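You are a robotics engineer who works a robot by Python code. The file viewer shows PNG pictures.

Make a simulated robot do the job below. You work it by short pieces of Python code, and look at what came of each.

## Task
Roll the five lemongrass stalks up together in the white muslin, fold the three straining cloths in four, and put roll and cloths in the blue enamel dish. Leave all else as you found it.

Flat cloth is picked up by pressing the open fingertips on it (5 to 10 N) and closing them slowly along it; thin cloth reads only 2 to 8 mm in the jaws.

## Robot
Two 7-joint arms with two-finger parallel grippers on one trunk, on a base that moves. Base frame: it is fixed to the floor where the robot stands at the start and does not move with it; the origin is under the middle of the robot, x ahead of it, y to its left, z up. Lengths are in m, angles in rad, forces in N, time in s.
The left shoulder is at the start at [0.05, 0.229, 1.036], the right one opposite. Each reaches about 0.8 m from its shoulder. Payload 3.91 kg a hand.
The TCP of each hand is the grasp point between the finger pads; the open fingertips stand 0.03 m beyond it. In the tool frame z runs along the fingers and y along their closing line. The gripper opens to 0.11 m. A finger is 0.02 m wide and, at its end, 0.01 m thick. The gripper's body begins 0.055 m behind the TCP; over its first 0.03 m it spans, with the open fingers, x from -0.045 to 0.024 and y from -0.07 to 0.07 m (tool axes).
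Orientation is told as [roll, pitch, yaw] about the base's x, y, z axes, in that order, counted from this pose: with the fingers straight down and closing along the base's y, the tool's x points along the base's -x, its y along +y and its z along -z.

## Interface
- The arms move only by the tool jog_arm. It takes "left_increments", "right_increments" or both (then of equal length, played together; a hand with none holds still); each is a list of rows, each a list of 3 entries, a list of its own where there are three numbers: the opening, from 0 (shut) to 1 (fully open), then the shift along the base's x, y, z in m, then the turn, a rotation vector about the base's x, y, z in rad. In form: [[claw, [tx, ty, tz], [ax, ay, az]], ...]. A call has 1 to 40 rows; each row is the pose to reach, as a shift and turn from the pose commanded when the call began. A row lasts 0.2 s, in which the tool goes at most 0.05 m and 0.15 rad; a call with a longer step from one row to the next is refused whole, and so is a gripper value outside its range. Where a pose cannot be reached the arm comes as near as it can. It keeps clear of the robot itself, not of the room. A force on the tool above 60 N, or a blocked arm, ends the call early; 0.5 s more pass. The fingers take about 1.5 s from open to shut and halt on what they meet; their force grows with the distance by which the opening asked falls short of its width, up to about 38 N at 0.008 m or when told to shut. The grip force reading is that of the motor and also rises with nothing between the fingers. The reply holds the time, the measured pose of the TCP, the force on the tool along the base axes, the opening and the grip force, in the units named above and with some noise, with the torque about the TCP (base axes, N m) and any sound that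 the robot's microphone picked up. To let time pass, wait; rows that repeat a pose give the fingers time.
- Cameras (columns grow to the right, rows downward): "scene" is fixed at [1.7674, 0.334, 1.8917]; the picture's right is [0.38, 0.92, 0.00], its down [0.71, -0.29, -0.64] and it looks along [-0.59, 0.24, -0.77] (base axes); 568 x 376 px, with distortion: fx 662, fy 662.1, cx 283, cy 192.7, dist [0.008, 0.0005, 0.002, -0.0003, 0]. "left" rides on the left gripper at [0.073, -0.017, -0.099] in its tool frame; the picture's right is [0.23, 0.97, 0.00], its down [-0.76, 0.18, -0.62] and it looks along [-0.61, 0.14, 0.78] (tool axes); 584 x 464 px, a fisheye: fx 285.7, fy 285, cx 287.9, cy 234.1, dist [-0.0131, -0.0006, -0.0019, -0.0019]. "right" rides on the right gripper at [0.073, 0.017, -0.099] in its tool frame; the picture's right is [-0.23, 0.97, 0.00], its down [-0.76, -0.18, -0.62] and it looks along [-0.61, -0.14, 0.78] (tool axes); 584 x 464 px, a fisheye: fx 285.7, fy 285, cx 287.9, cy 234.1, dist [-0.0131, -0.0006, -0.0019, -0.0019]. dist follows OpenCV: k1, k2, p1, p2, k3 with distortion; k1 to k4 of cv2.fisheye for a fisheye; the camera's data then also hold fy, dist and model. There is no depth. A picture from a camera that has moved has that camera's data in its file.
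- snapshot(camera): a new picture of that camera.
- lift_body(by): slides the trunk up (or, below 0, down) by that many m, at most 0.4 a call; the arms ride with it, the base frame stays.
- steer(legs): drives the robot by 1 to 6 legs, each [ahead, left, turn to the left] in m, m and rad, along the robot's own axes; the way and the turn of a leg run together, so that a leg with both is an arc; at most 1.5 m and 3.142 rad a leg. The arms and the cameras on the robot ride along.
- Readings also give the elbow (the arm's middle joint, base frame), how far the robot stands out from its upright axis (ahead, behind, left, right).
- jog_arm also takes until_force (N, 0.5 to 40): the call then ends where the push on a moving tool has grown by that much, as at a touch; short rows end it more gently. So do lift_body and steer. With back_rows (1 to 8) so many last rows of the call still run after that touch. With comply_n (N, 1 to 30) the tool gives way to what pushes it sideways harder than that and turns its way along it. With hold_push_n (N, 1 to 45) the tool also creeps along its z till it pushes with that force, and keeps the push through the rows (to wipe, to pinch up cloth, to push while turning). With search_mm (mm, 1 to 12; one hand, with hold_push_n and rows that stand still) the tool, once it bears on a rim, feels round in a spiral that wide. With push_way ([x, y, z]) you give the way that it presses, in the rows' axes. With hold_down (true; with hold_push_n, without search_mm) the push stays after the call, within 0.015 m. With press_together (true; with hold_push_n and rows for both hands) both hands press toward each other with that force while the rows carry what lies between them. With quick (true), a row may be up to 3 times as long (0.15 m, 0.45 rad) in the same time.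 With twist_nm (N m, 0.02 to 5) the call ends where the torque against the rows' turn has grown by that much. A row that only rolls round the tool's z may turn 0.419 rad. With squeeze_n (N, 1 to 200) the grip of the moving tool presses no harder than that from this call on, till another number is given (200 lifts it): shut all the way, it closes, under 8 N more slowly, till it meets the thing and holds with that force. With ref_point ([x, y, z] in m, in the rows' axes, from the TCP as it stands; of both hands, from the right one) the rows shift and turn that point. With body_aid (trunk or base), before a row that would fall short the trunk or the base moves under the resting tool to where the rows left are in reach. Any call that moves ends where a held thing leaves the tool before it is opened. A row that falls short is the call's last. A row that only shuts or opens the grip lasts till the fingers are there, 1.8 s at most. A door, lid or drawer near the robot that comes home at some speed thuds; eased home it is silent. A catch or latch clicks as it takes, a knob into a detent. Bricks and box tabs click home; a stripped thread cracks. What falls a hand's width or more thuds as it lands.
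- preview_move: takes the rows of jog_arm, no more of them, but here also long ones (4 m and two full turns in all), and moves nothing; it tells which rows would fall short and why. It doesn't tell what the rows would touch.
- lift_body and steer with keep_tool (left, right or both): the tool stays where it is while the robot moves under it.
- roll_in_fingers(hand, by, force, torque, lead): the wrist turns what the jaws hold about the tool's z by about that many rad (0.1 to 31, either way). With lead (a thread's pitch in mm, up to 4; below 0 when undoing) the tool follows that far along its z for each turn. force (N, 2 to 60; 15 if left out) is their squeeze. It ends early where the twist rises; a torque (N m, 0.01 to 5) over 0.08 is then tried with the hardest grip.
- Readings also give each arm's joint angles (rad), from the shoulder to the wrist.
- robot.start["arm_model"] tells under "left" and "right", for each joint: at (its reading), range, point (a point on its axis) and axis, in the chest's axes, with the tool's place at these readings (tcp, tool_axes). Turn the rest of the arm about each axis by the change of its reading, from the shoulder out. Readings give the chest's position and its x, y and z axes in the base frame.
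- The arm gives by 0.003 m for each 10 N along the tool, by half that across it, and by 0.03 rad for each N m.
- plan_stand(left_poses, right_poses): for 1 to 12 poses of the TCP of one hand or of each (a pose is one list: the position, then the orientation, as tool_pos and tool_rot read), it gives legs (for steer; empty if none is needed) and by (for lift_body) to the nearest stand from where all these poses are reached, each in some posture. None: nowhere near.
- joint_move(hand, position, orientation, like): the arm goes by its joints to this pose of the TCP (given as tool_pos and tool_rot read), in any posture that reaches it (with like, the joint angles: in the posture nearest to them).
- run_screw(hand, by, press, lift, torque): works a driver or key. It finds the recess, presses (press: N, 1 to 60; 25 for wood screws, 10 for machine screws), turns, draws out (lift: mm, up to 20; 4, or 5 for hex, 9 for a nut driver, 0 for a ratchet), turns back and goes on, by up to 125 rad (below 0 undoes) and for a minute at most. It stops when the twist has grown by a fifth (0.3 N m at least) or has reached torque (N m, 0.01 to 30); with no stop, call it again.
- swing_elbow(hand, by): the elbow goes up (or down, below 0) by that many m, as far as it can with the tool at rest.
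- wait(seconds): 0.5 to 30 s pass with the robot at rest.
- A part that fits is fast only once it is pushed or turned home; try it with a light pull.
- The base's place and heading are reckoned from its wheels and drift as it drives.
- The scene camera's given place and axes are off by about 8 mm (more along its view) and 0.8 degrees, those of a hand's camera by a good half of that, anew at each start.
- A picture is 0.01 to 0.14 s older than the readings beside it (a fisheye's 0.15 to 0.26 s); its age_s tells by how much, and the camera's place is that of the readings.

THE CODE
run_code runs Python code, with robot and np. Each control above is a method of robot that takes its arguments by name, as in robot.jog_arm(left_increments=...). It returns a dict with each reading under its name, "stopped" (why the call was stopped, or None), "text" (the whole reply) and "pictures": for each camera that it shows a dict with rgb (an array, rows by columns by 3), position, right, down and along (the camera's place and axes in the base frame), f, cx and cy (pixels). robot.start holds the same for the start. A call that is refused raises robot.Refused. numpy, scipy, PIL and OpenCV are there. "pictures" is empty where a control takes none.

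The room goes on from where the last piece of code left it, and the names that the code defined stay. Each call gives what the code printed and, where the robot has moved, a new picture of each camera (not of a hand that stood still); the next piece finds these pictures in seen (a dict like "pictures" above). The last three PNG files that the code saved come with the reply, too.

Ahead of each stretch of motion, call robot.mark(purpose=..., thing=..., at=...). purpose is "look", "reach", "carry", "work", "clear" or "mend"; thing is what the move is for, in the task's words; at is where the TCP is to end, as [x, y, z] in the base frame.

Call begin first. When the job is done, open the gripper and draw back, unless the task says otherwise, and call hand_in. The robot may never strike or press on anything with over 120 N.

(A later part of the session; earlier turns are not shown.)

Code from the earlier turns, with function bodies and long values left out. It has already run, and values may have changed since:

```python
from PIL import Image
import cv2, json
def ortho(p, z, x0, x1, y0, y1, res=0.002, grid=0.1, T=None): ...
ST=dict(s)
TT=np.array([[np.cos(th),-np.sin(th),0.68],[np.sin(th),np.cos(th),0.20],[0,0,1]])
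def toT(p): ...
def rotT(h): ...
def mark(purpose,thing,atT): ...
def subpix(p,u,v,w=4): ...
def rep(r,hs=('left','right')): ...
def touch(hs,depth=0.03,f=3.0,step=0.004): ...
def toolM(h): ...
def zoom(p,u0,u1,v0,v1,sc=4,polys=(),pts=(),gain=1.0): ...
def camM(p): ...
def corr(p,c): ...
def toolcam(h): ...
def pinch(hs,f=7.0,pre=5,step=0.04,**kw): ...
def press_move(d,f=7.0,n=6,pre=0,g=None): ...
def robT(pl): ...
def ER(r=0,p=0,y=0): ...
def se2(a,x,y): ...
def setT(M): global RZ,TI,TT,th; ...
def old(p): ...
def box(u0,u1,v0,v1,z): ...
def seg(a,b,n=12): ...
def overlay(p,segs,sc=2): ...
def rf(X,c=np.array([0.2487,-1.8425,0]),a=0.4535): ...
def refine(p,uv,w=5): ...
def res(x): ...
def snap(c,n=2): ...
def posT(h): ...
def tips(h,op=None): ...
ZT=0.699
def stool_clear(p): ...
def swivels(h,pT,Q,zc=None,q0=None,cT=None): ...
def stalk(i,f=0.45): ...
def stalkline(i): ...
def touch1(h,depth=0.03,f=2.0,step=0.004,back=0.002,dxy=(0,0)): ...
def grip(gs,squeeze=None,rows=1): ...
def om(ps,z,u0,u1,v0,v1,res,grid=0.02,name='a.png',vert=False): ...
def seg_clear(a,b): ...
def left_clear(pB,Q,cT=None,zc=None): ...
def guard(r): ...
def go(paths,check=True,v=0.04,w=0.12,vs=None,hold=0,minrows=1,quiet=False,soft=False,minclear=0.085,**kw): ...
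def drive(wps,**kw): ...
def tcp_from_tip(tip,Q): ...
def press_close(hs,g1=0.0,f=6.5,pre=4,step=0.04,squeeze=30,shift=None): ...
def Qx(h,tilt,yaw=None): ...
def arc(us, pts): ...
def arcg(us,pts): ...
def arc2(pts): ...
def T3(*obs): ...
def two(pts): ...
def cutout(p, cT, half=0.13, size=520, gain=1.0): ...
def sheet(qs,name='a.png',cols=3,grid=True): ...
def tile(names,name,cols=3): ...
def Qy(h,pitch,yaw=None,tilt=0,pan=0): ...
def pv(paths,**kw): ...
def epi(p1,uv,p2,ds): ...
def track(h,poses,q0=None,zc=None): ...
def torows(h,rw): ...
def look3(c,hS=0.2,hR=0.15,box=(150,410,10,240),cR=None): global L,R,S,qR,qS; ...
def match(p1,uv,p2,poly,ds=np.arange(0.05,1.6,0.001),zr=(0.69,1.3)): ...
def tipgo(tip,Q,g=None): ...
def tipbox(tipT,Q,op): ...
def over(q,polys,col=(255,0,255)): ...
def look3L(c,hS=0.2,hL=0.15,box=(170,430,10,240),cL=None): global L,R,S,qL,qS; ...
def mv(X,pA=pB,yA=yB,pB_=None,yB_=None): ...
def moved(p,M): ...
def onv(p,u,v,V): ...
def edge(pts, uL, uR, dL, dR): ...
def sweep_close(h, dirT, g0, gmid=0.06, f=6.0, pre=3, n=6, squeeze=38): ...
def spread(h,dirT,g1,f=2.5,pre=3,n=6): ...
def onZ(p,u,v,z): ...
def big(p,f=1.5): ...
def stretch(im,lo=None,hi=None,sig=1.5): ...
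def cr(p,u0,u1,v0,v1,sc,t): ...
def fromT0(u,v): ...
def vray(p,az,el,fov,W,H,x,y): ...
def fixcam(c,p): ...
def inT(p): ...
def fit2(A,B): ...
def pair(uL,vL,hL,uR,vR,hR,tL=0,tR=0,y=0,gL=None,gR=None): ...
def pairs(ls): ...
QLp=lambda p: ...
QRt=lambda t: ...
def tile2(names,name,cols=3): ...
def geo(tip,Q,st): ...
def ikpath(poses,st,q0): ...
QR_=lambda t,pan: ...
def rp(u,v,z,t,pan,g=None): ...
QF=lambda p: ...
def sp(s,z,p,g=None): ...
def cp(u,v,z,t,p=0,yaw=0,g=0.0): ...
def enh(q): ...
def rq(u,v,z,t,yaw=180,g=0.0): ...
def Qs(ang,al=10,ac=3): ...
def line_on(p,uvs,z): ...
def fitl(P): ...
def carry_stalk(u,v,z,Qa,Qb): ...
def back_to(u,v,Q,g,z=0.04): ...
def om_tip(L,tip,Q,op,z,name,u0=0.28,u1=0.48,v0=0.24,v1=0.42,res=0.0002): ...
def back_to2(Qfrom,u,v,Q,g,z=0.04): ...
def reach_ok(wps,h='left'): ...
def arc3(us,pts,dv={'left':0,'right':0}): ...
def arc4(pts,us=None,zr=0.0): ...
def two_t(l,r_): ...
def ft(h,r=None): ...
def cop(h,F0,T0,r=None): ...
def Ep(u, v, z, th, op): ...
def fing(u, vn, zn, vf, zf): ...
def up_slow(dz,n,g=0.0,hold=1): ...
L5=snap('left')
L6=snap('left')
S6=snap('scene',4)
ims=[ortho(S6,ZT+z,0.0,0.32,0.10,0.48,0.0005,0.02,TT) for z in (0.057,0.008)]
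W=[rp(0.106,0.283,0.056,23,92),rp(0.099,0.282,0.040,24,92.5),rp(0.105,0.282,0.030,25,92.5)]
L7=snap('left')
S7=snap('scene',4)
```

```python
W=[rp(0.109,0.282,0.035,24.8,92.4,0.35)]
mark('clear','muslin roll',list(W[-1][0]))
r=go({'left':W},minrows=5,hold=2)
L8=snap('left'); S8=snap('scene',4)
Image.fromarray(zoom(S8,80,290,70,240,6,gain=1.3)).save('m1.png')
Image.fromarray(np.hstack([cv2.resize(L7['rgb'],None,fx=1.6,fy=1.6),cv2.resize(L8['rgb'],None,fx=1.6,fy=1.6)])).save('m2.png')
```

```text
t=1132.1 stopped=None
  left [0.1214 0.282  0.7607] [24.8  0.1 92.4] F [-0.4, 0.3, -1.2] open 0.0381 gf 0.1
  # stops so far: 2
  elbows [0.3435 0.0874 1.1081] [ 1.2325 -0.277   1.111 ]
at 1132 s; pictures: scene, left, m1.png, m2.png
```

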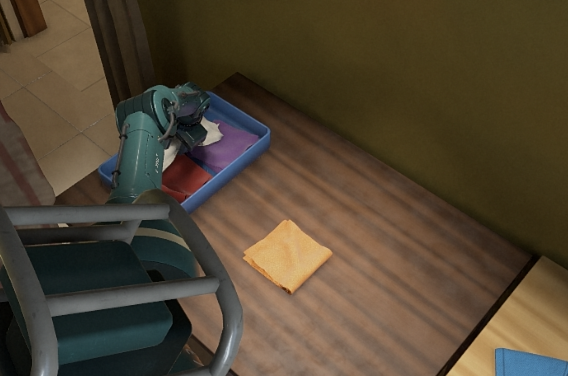

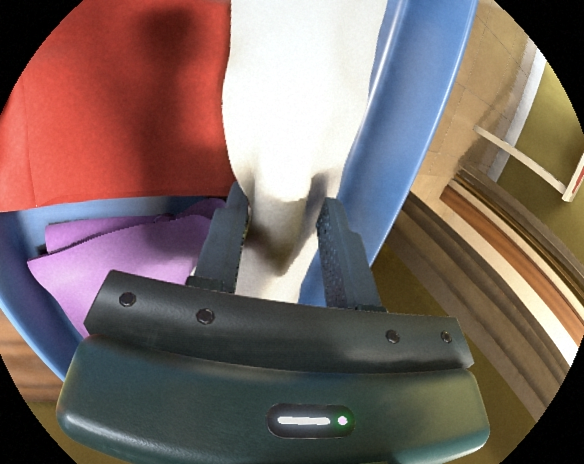

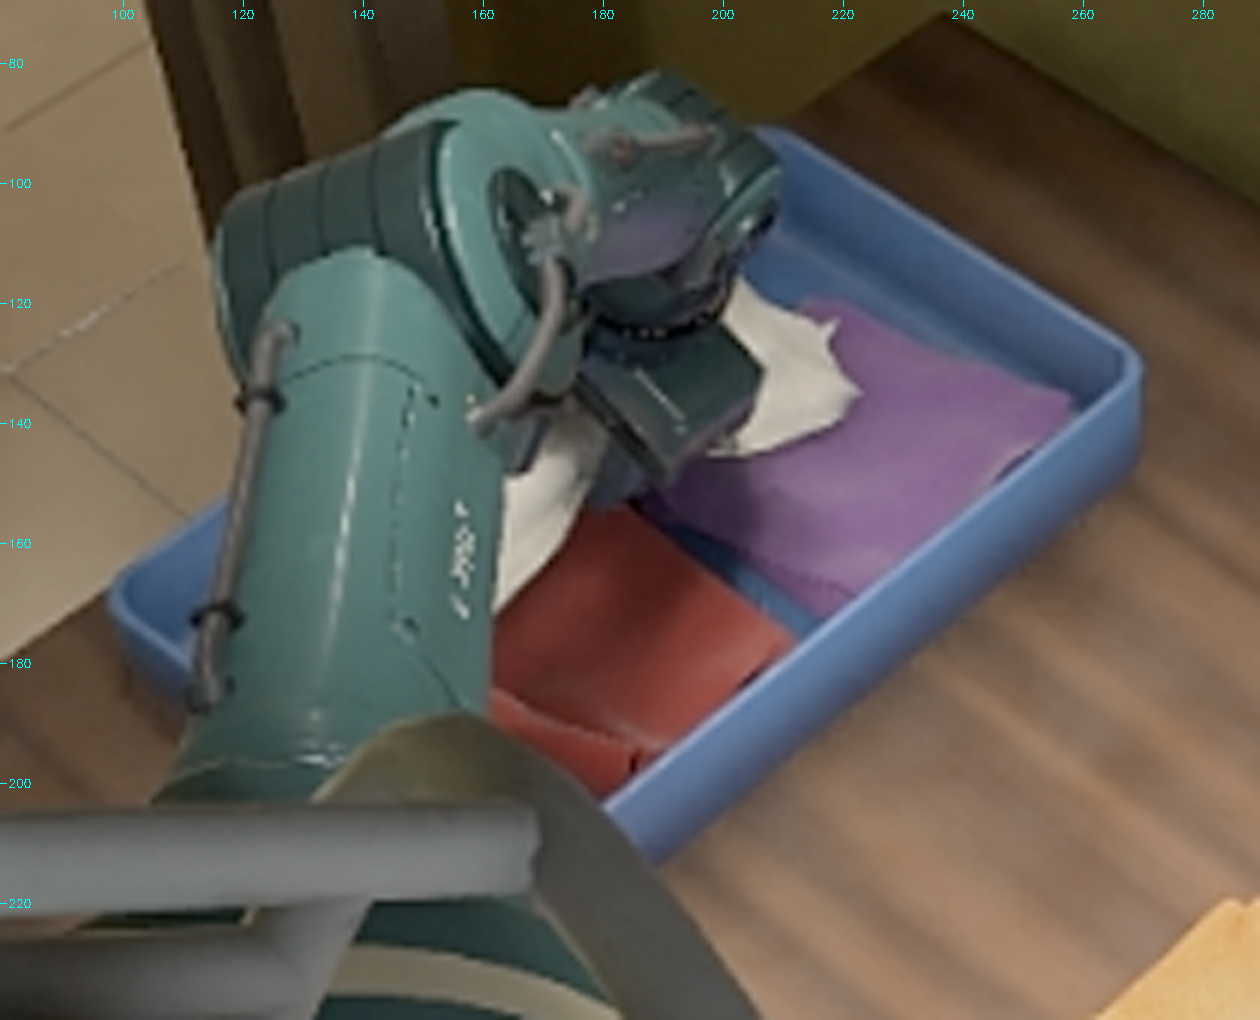

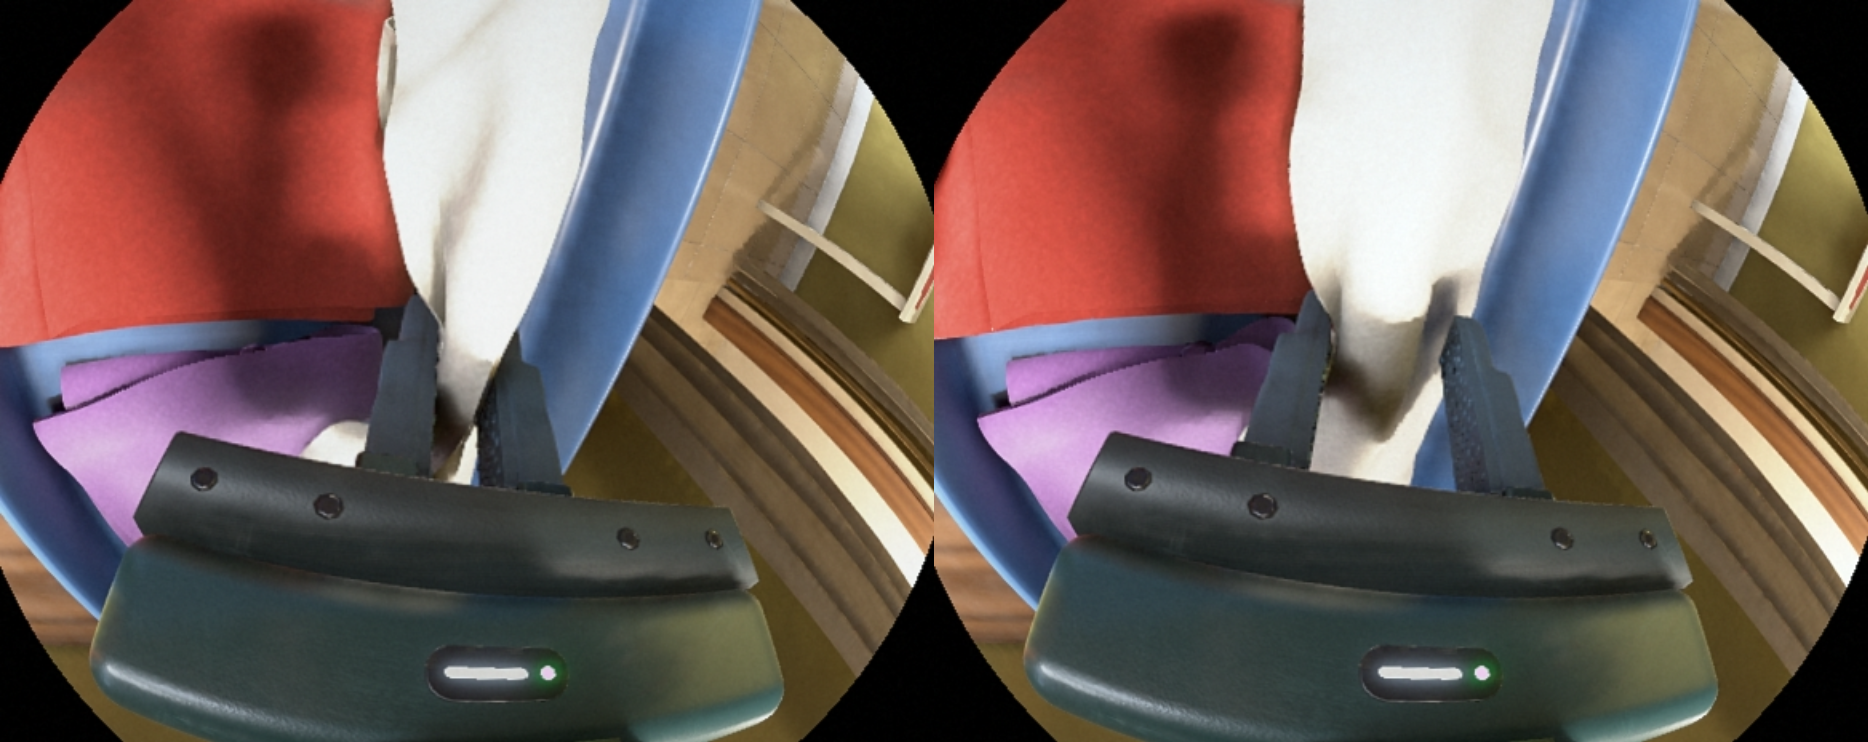

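```python
W=[rp(0.119,0.282,0.042,24.8,92.4,0.56),rp(0.134,0.282,0.065,24,92.4,0.68),rp(0.155,0.282,0.13,18,92,0.8)]
mark('clear','muslin roll',list(W[-1][0]))
r=go({'left':W},vs=[0.004,0.012,0.03],hold=1)
L9=snap('left'); S9=snap('scene',4)
Image.fromarray(zoom(S9,80,290,70,240,6,gain=1.3)).save('m1.png')
Image.fromarray(cv2.resize(L9['rgb'],None,fx=2.5,fy=2.5,interpolation=cv2.INTER_CUBIC)).save('m2.png')
```

```text
t=1134.6 stopped=None
  left [0.164  0.2832 0.8581] [18.  -0.2 91.9] F [-0.5, 0.0, -1.3] open 0.0882 gf 0.0
  # stops so far: 2
  elbows [0.2971 0.0196 1.159 ] [ 1.2326 -0.2772  1.114 ]
at 1135 s; pictures: scene, left, m1.png, m2.png
```

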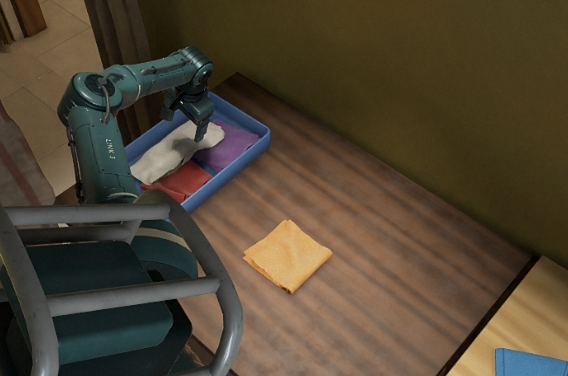

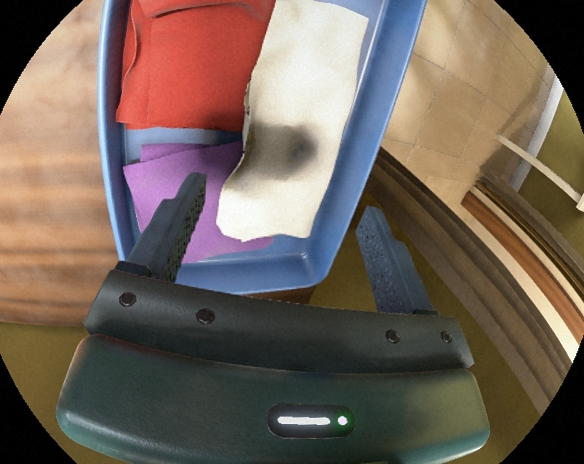

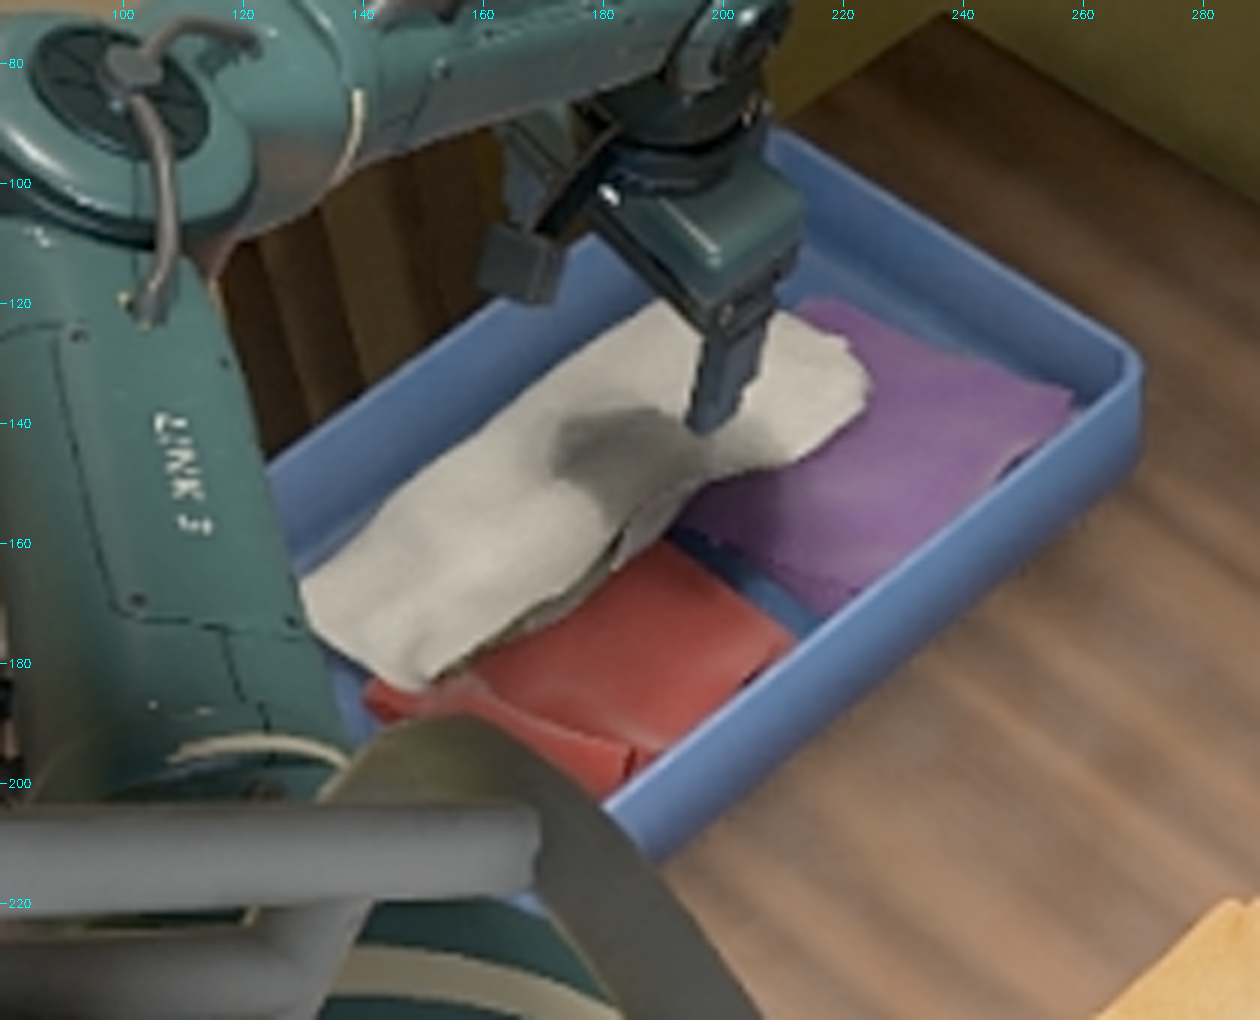

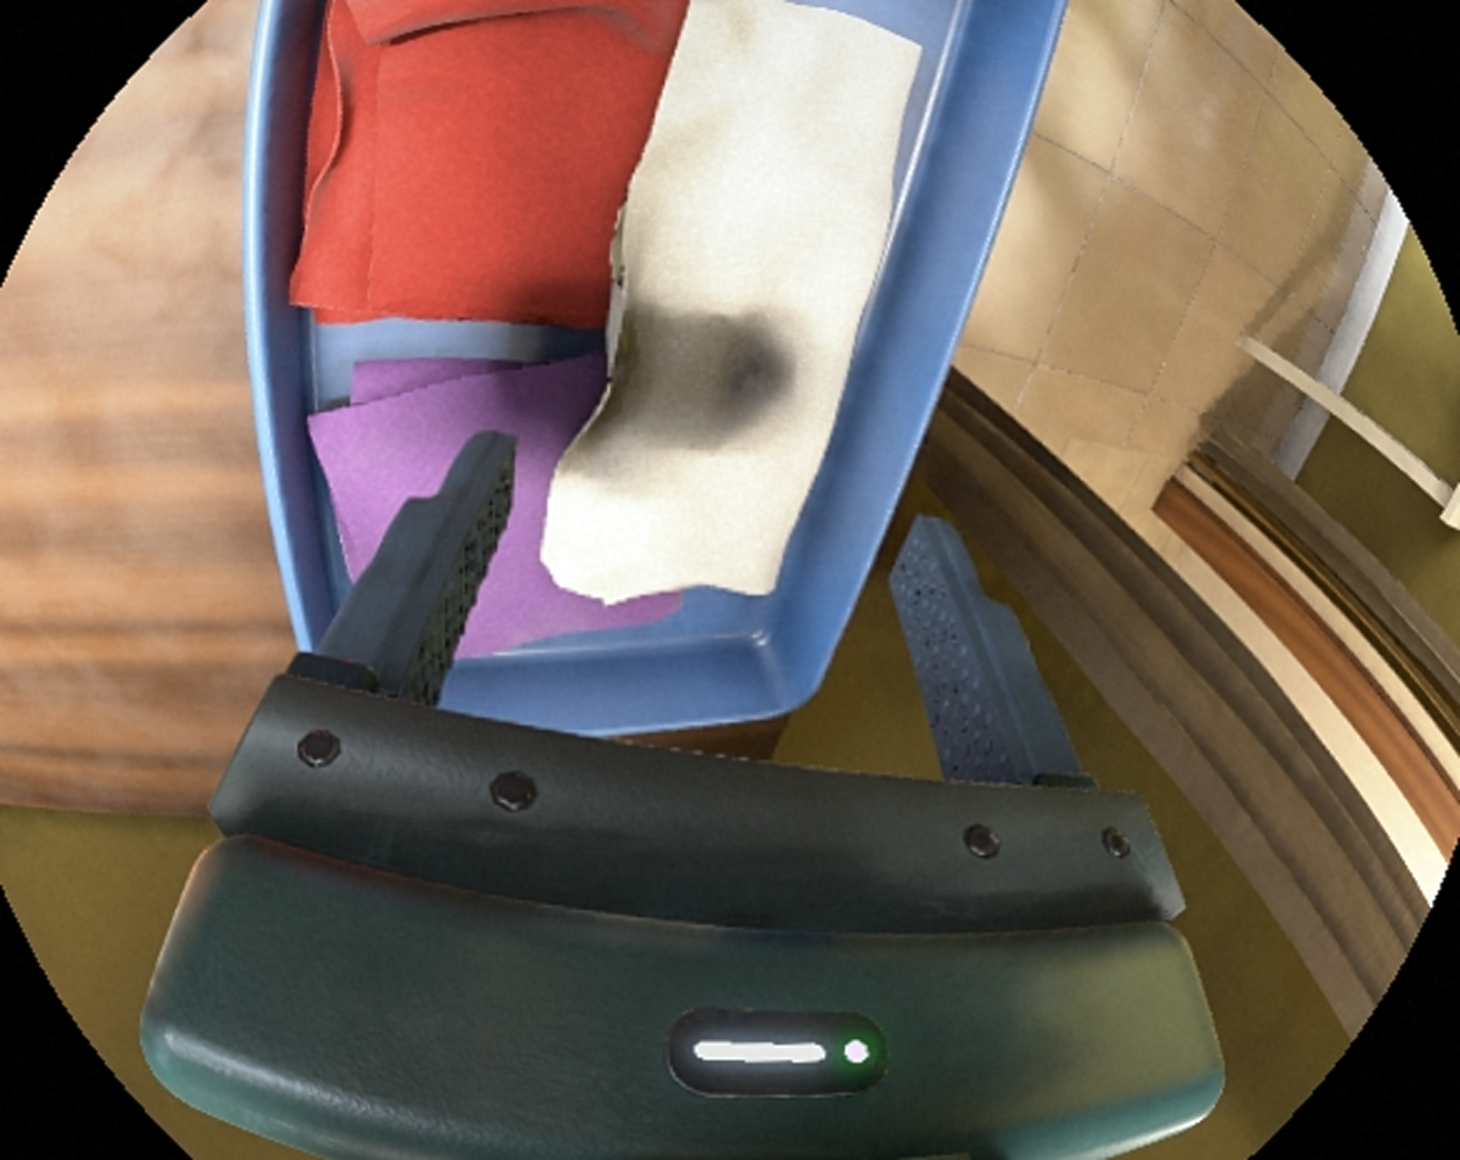

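```python
L9=snap('left',8); S9=snap('scene',10)
Image.fromarray(zoom(L9,210,310,20,190,8)).save('m1.png')
Image.fromarray(zoom(S9,125,230,110,200,14,gain=1.4)).save('m2.png')
ims=[ortho(p,ZT+0.018,0.02,0.22,0.12,0.46,0.0003,0.02,TT) for p in (L9,S9)]
Image.fromarray(np.hstack(ims)).save('m3.png')
```

```text
at 1135 s; pictures: m1.png, m2.png, m3.png
```

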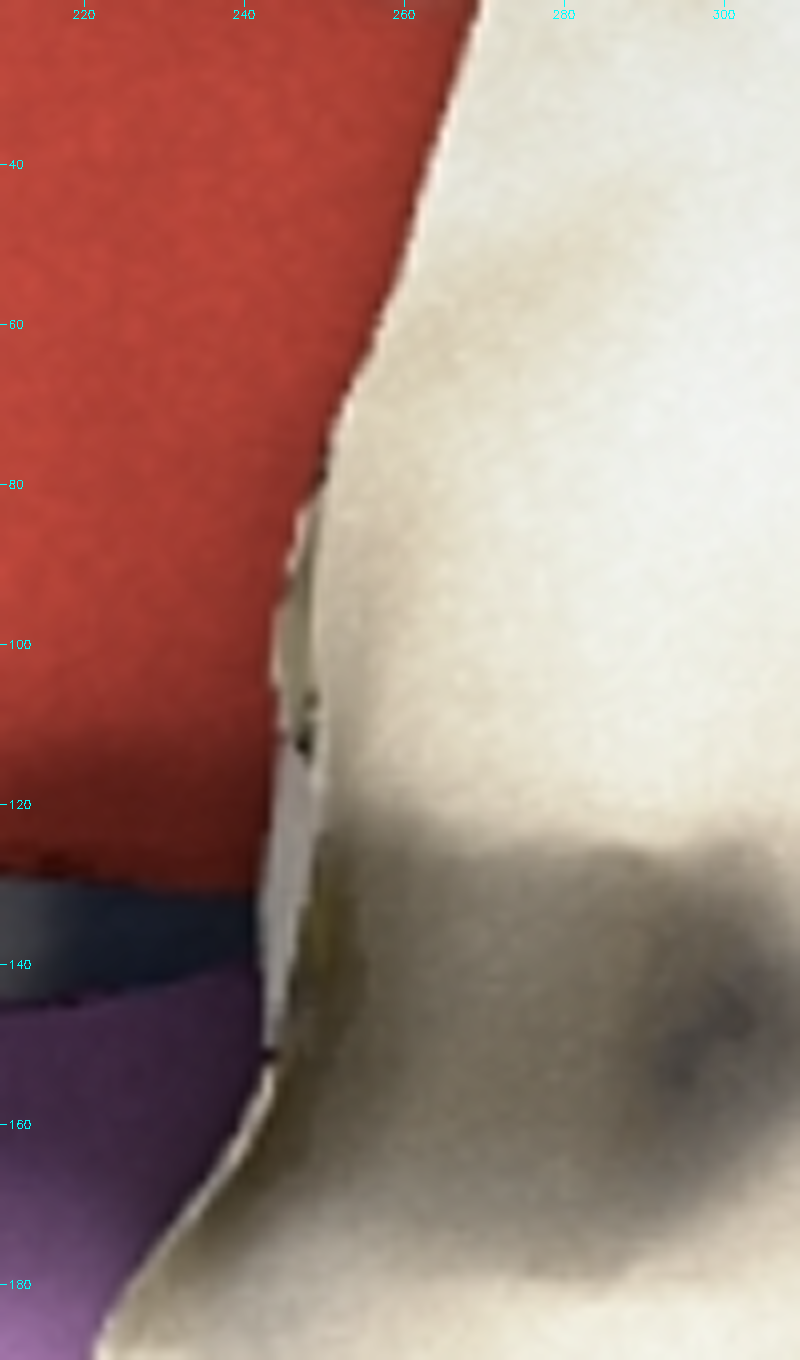

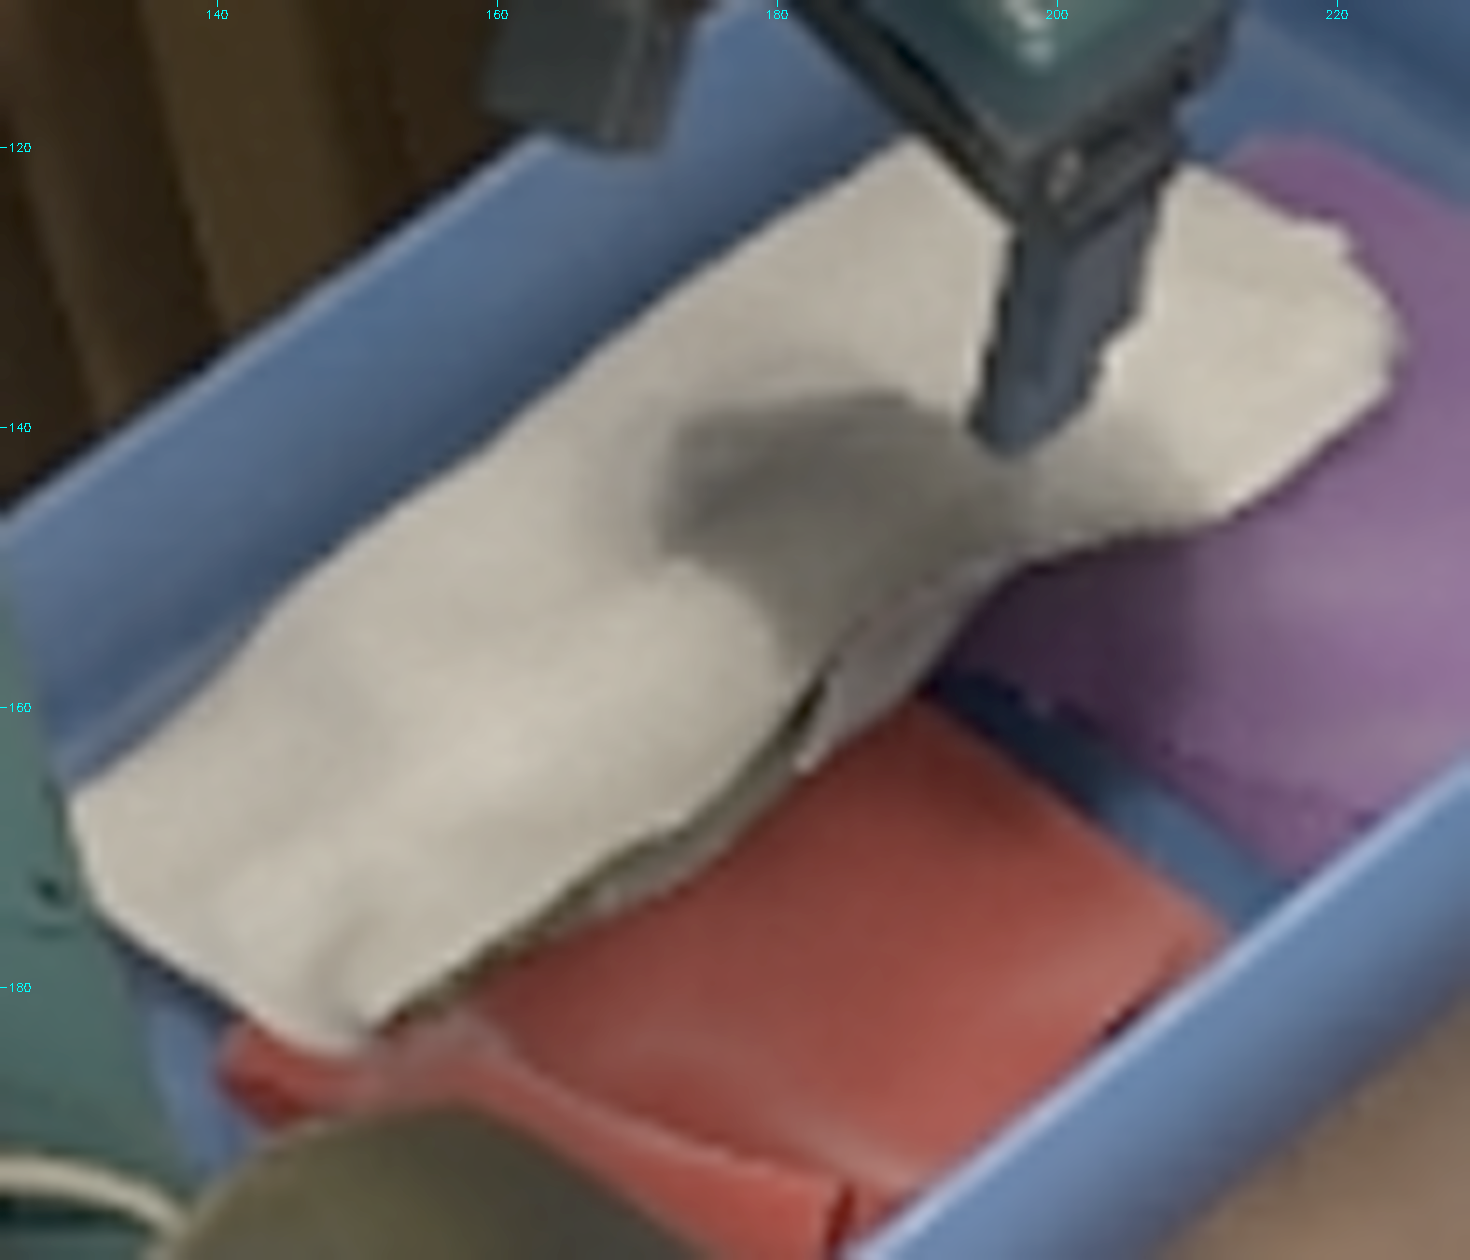

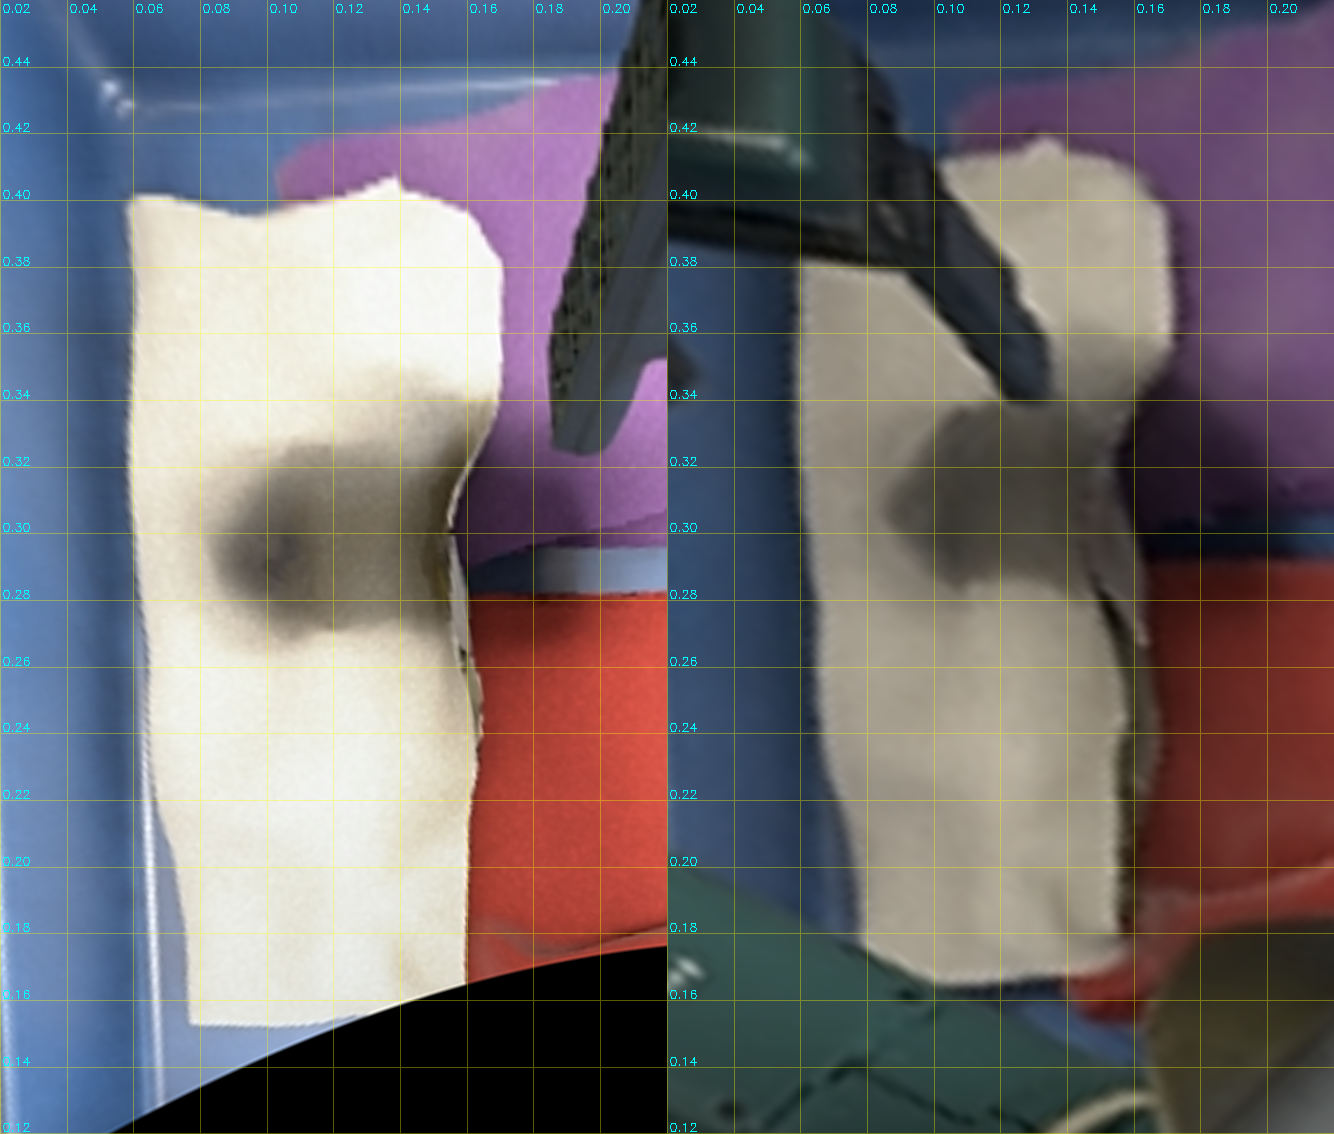

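```python
P0=robot.start['pictures']['scene']
try:
    p0=fixcam('scene',P0)
except Exception as e:
    print(e); p0=P0
om([p0],ZT+0.004,0.25,0.92,0.0,0.6,0.0005,0.02,'m1.png')
import os
print(sorted([(os.path.getmtime(f),f) for f in os.listdir('.') if f.endswith('.png')])[-15:])
pics=[k for k,v in list(globals().items()) if isinstance(v,dict) and 'rgb' in v]
print(pics)
```

```text
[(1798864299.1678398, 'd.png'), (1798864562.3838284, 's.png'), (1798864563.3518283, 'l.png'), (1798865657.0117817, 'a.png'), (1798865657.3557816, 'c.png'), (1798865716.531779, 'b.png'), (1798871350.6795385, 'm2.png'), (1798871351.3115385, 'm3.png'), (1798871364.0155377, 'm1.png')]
['P0', 'S', 'R0', 'L0', 'v', 'R1', 'L1', 'S0', 'L2', 'R3', 'L3', 'R4', 'L4', 'R5', 'L5', 'L6', 'R6', 'R7', 'L7', 'L8', 'R8', 'x', 'L9', 'R9', 'L10', 'R10', 'L7c', 'R7c', 'L8c', 'R8c', 'L11', 'R11', 'L12', 'R12', 'L13', 'R13', 'La', 'Ra', 'L6c', 'R6c', 'L5c', 'S1', 'Lb', 'Rb', 'Sb', 'Lc', 'Rc', 'Ld', 'Rd', 'Sd', 'Le', 'Re', 'Lf', 'Rf', 'Sf', 'Sg', 'Lg', 'Rg', 'S1f', 'L2o', 'L', 'R', 'qS', 'qD', 'qB', 'q2', 'La1', 'qE', 'qR', 'qR2', 'qS2', 'qL', 'Lold', 'Rold', 'Sold', 'Lm', 'Sm', 'qM', 'qSm', 'Sx', 'Lo', 'Snow', 'Lref', 'Rref', 'Sref', 'Lg0', 'Rg0', 'Lg1', 'Rg1', 'Rg2', 'Rb0', 'Rb1', 'Rb2', 'Rb3', 'Rp0', 'Rp1', 'Rp2', 'Rp3', 'Rp4', 'Rq0', 'Lq0', 'Rq1', 'Lq1', 'R1_', 'Sbefore', 'Lbefore', 'La_', 'S2', 'Rr', 'S3', 'S4', 'S5', 'S6', 'S7', 'S8', 'S9', 'p0']
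at 1135 s; pictures: m1.png
```

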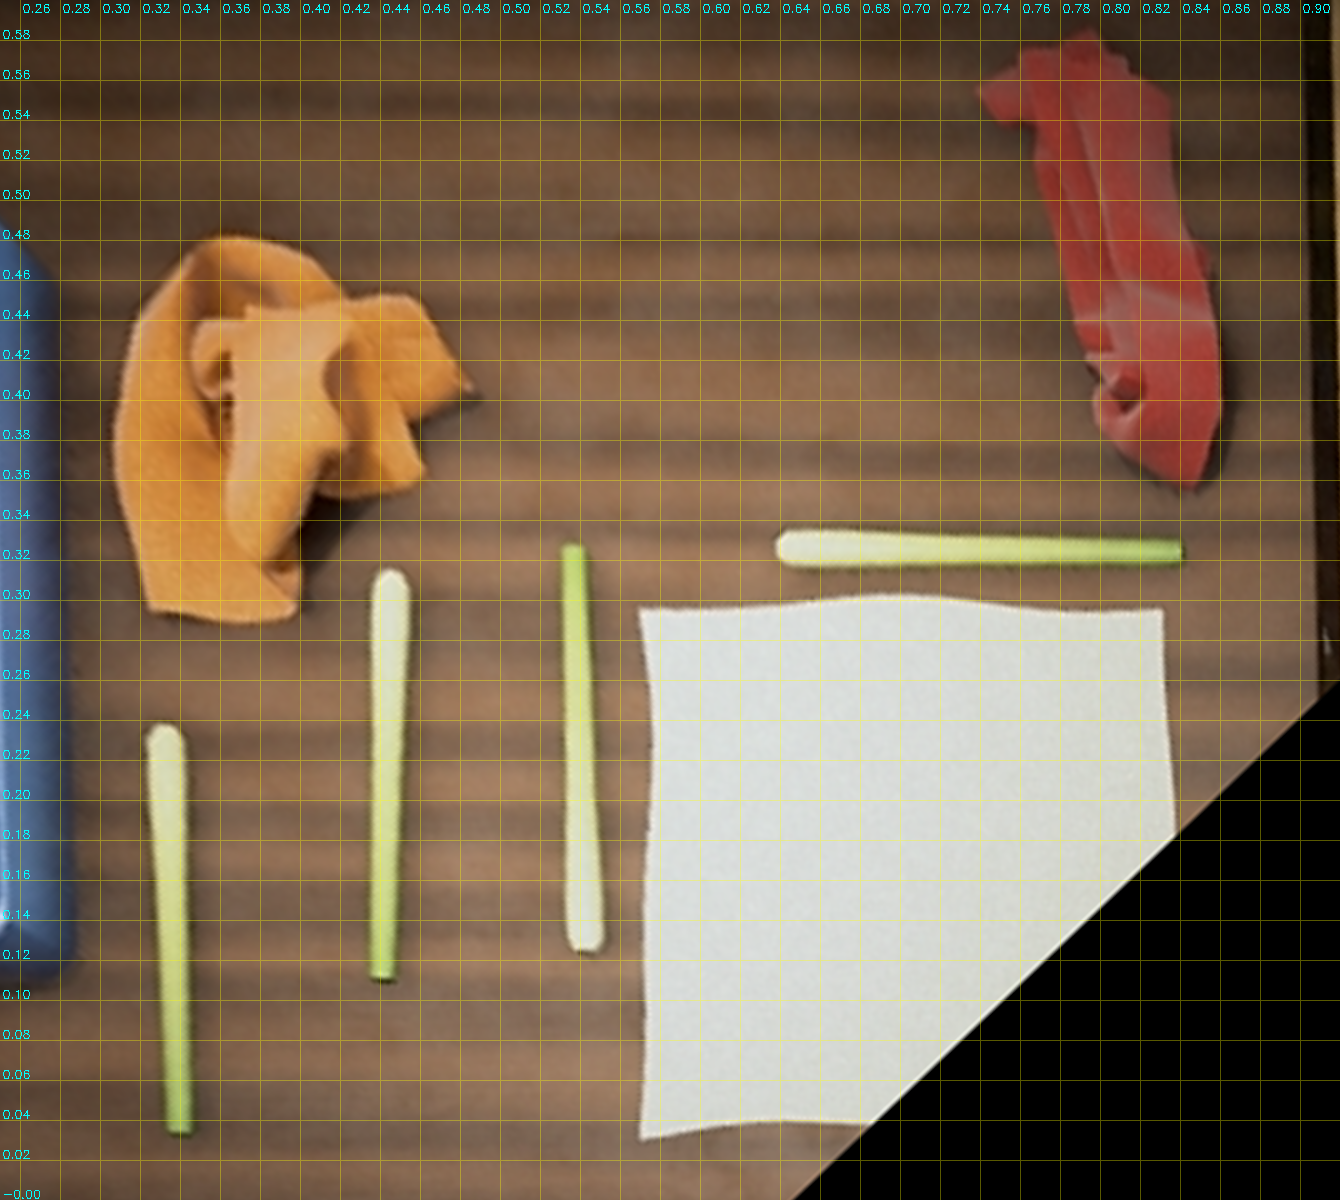

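```python
W=[cp(0.20,0.265,0.105,0,24,135,1.0),cp(0.215,0.245,0.06,0,32,180,1.0)]
pv({'left':W})
mark('mend','muslin roll',list(W[-1][0]))
r=go({'left':W},hold=1)
L10=snap('left',6); S10=snap('scene',6)
Image.fromarray(cv2.resize(L10['rgb'],None,fx=3,fy=3,interpolation=cv2.INTER_CUBIC)).save('m1.png')
print(toT(np.array(L10['position'])),ST['left_joint angles'])
```

```text
14 rows; clear 0.1113133135745173 | every row is in reach
t=1137.7 stopped=None
  left [0.231  0.2446 0.7842] [  -0.1  -31.9 -179.8] F [-0.3, 0.3, -1.2] open 0.1098 gf 0.0
  # stops so far: 2
  elbows [0.3043 0.033  1.1569] [ 1.2326 -0.2772  1.114 ]
[0.3541 0.2637 0.8263] [1.012, 1.782, -1.848, 1.485, 1.166, -1.012, 2.215]
at 1138 s; pictures: scene, left, m1.png
```

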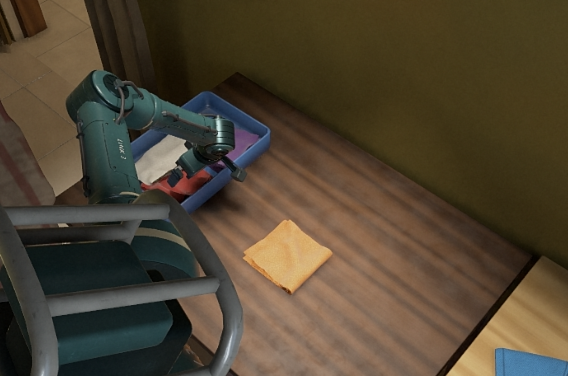

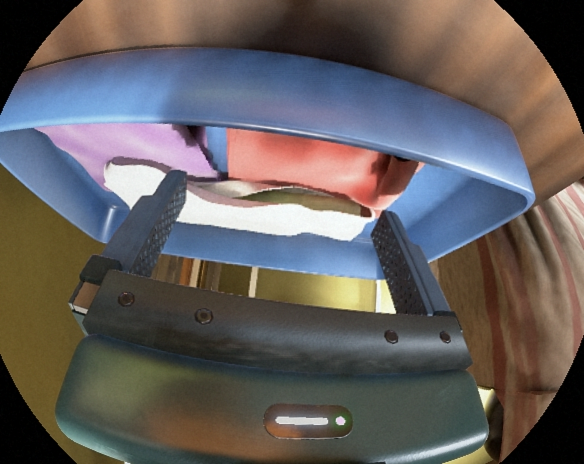

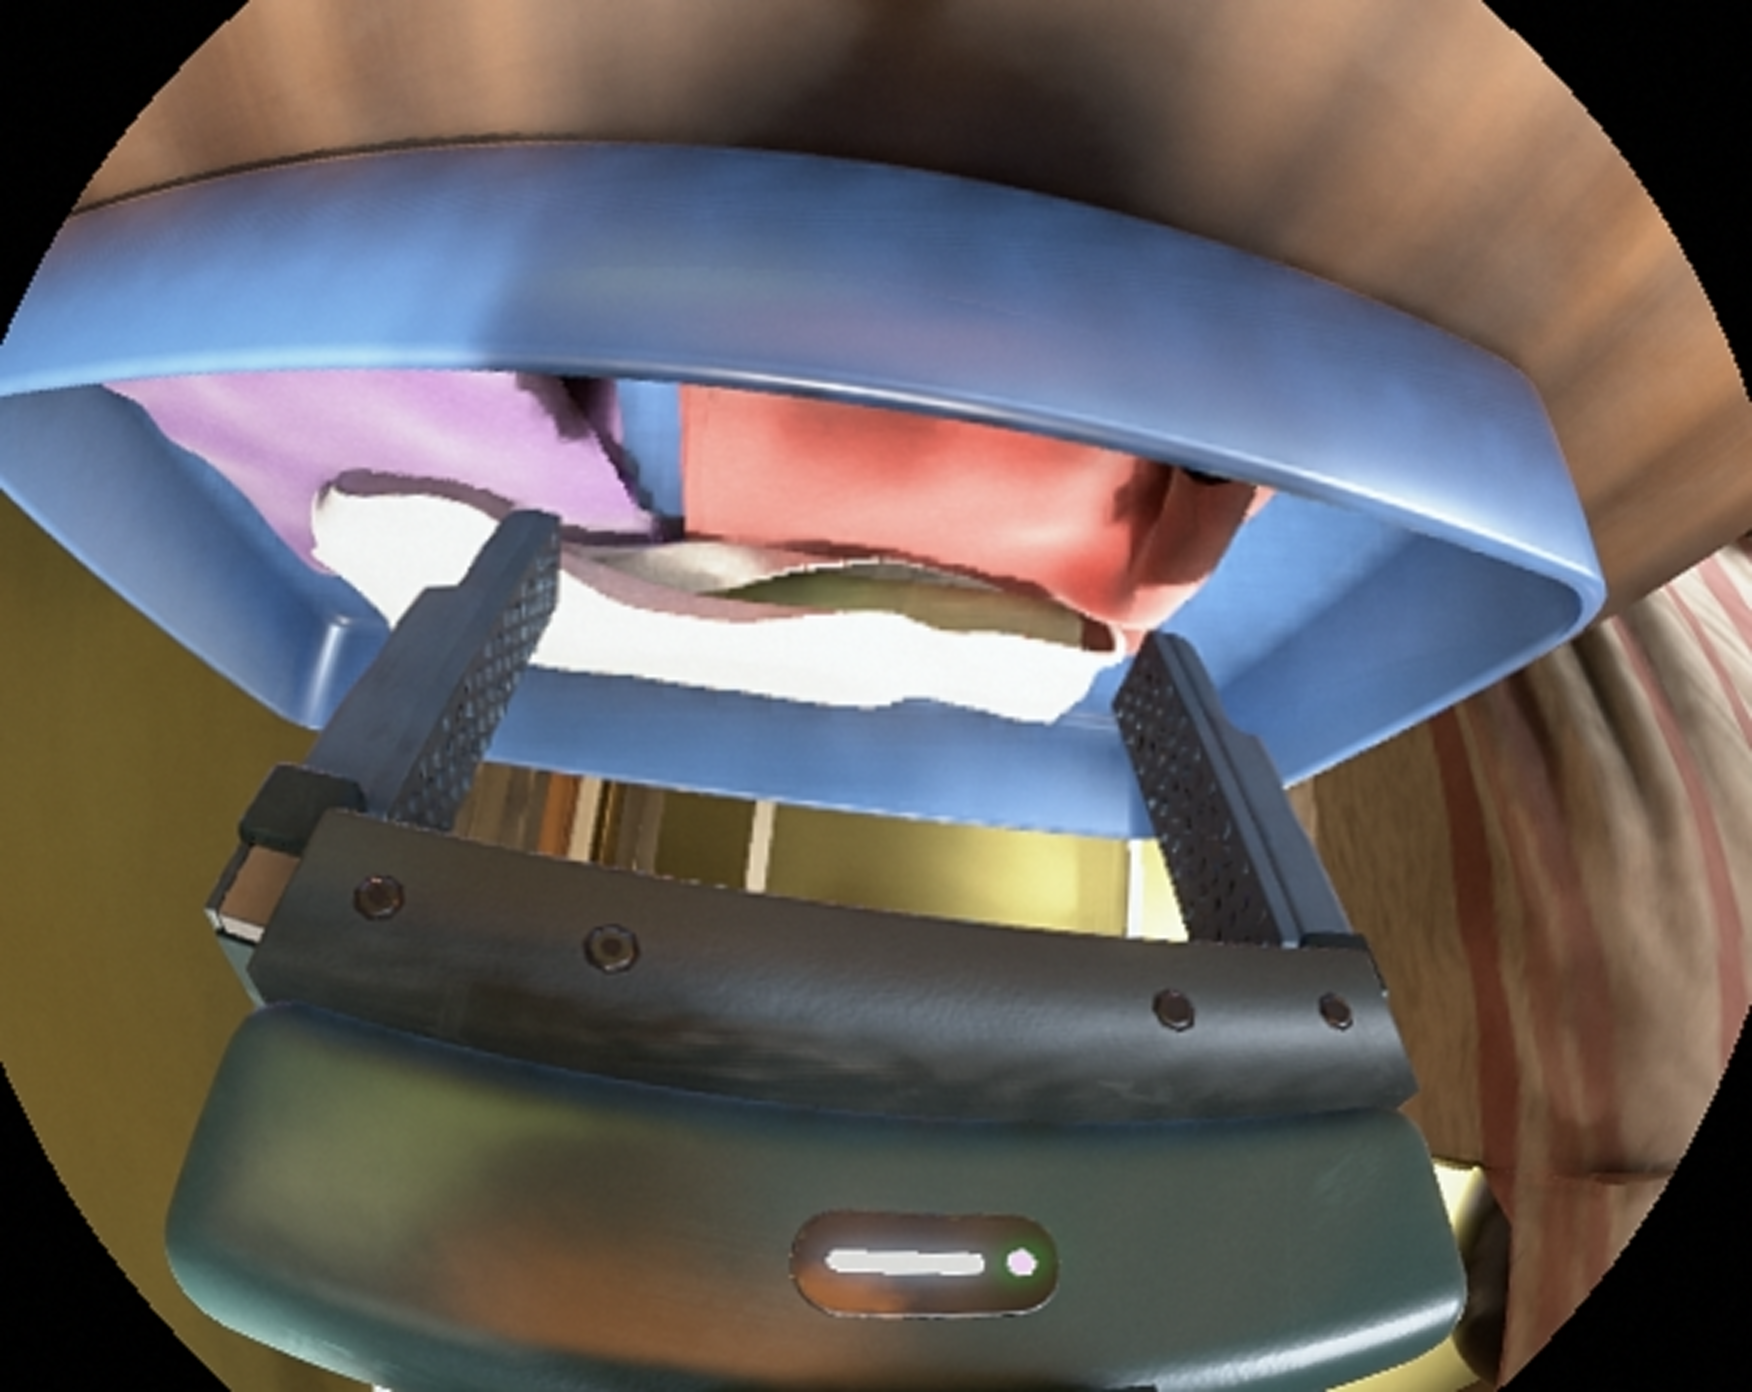

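```python
L10=snap('left',12)
im=zoom(L10,90,400,140,260,6)
Image.fromarray(im[::-1,::-1]).save('m1.png')
im=zoom(L10,170,390,160,250,8,gain=1.5)
Image.fromarray(im[::-1,::-1]).save('m2.png')
```

```text
at 1138 s; pictures: m1.png, m2.png
```

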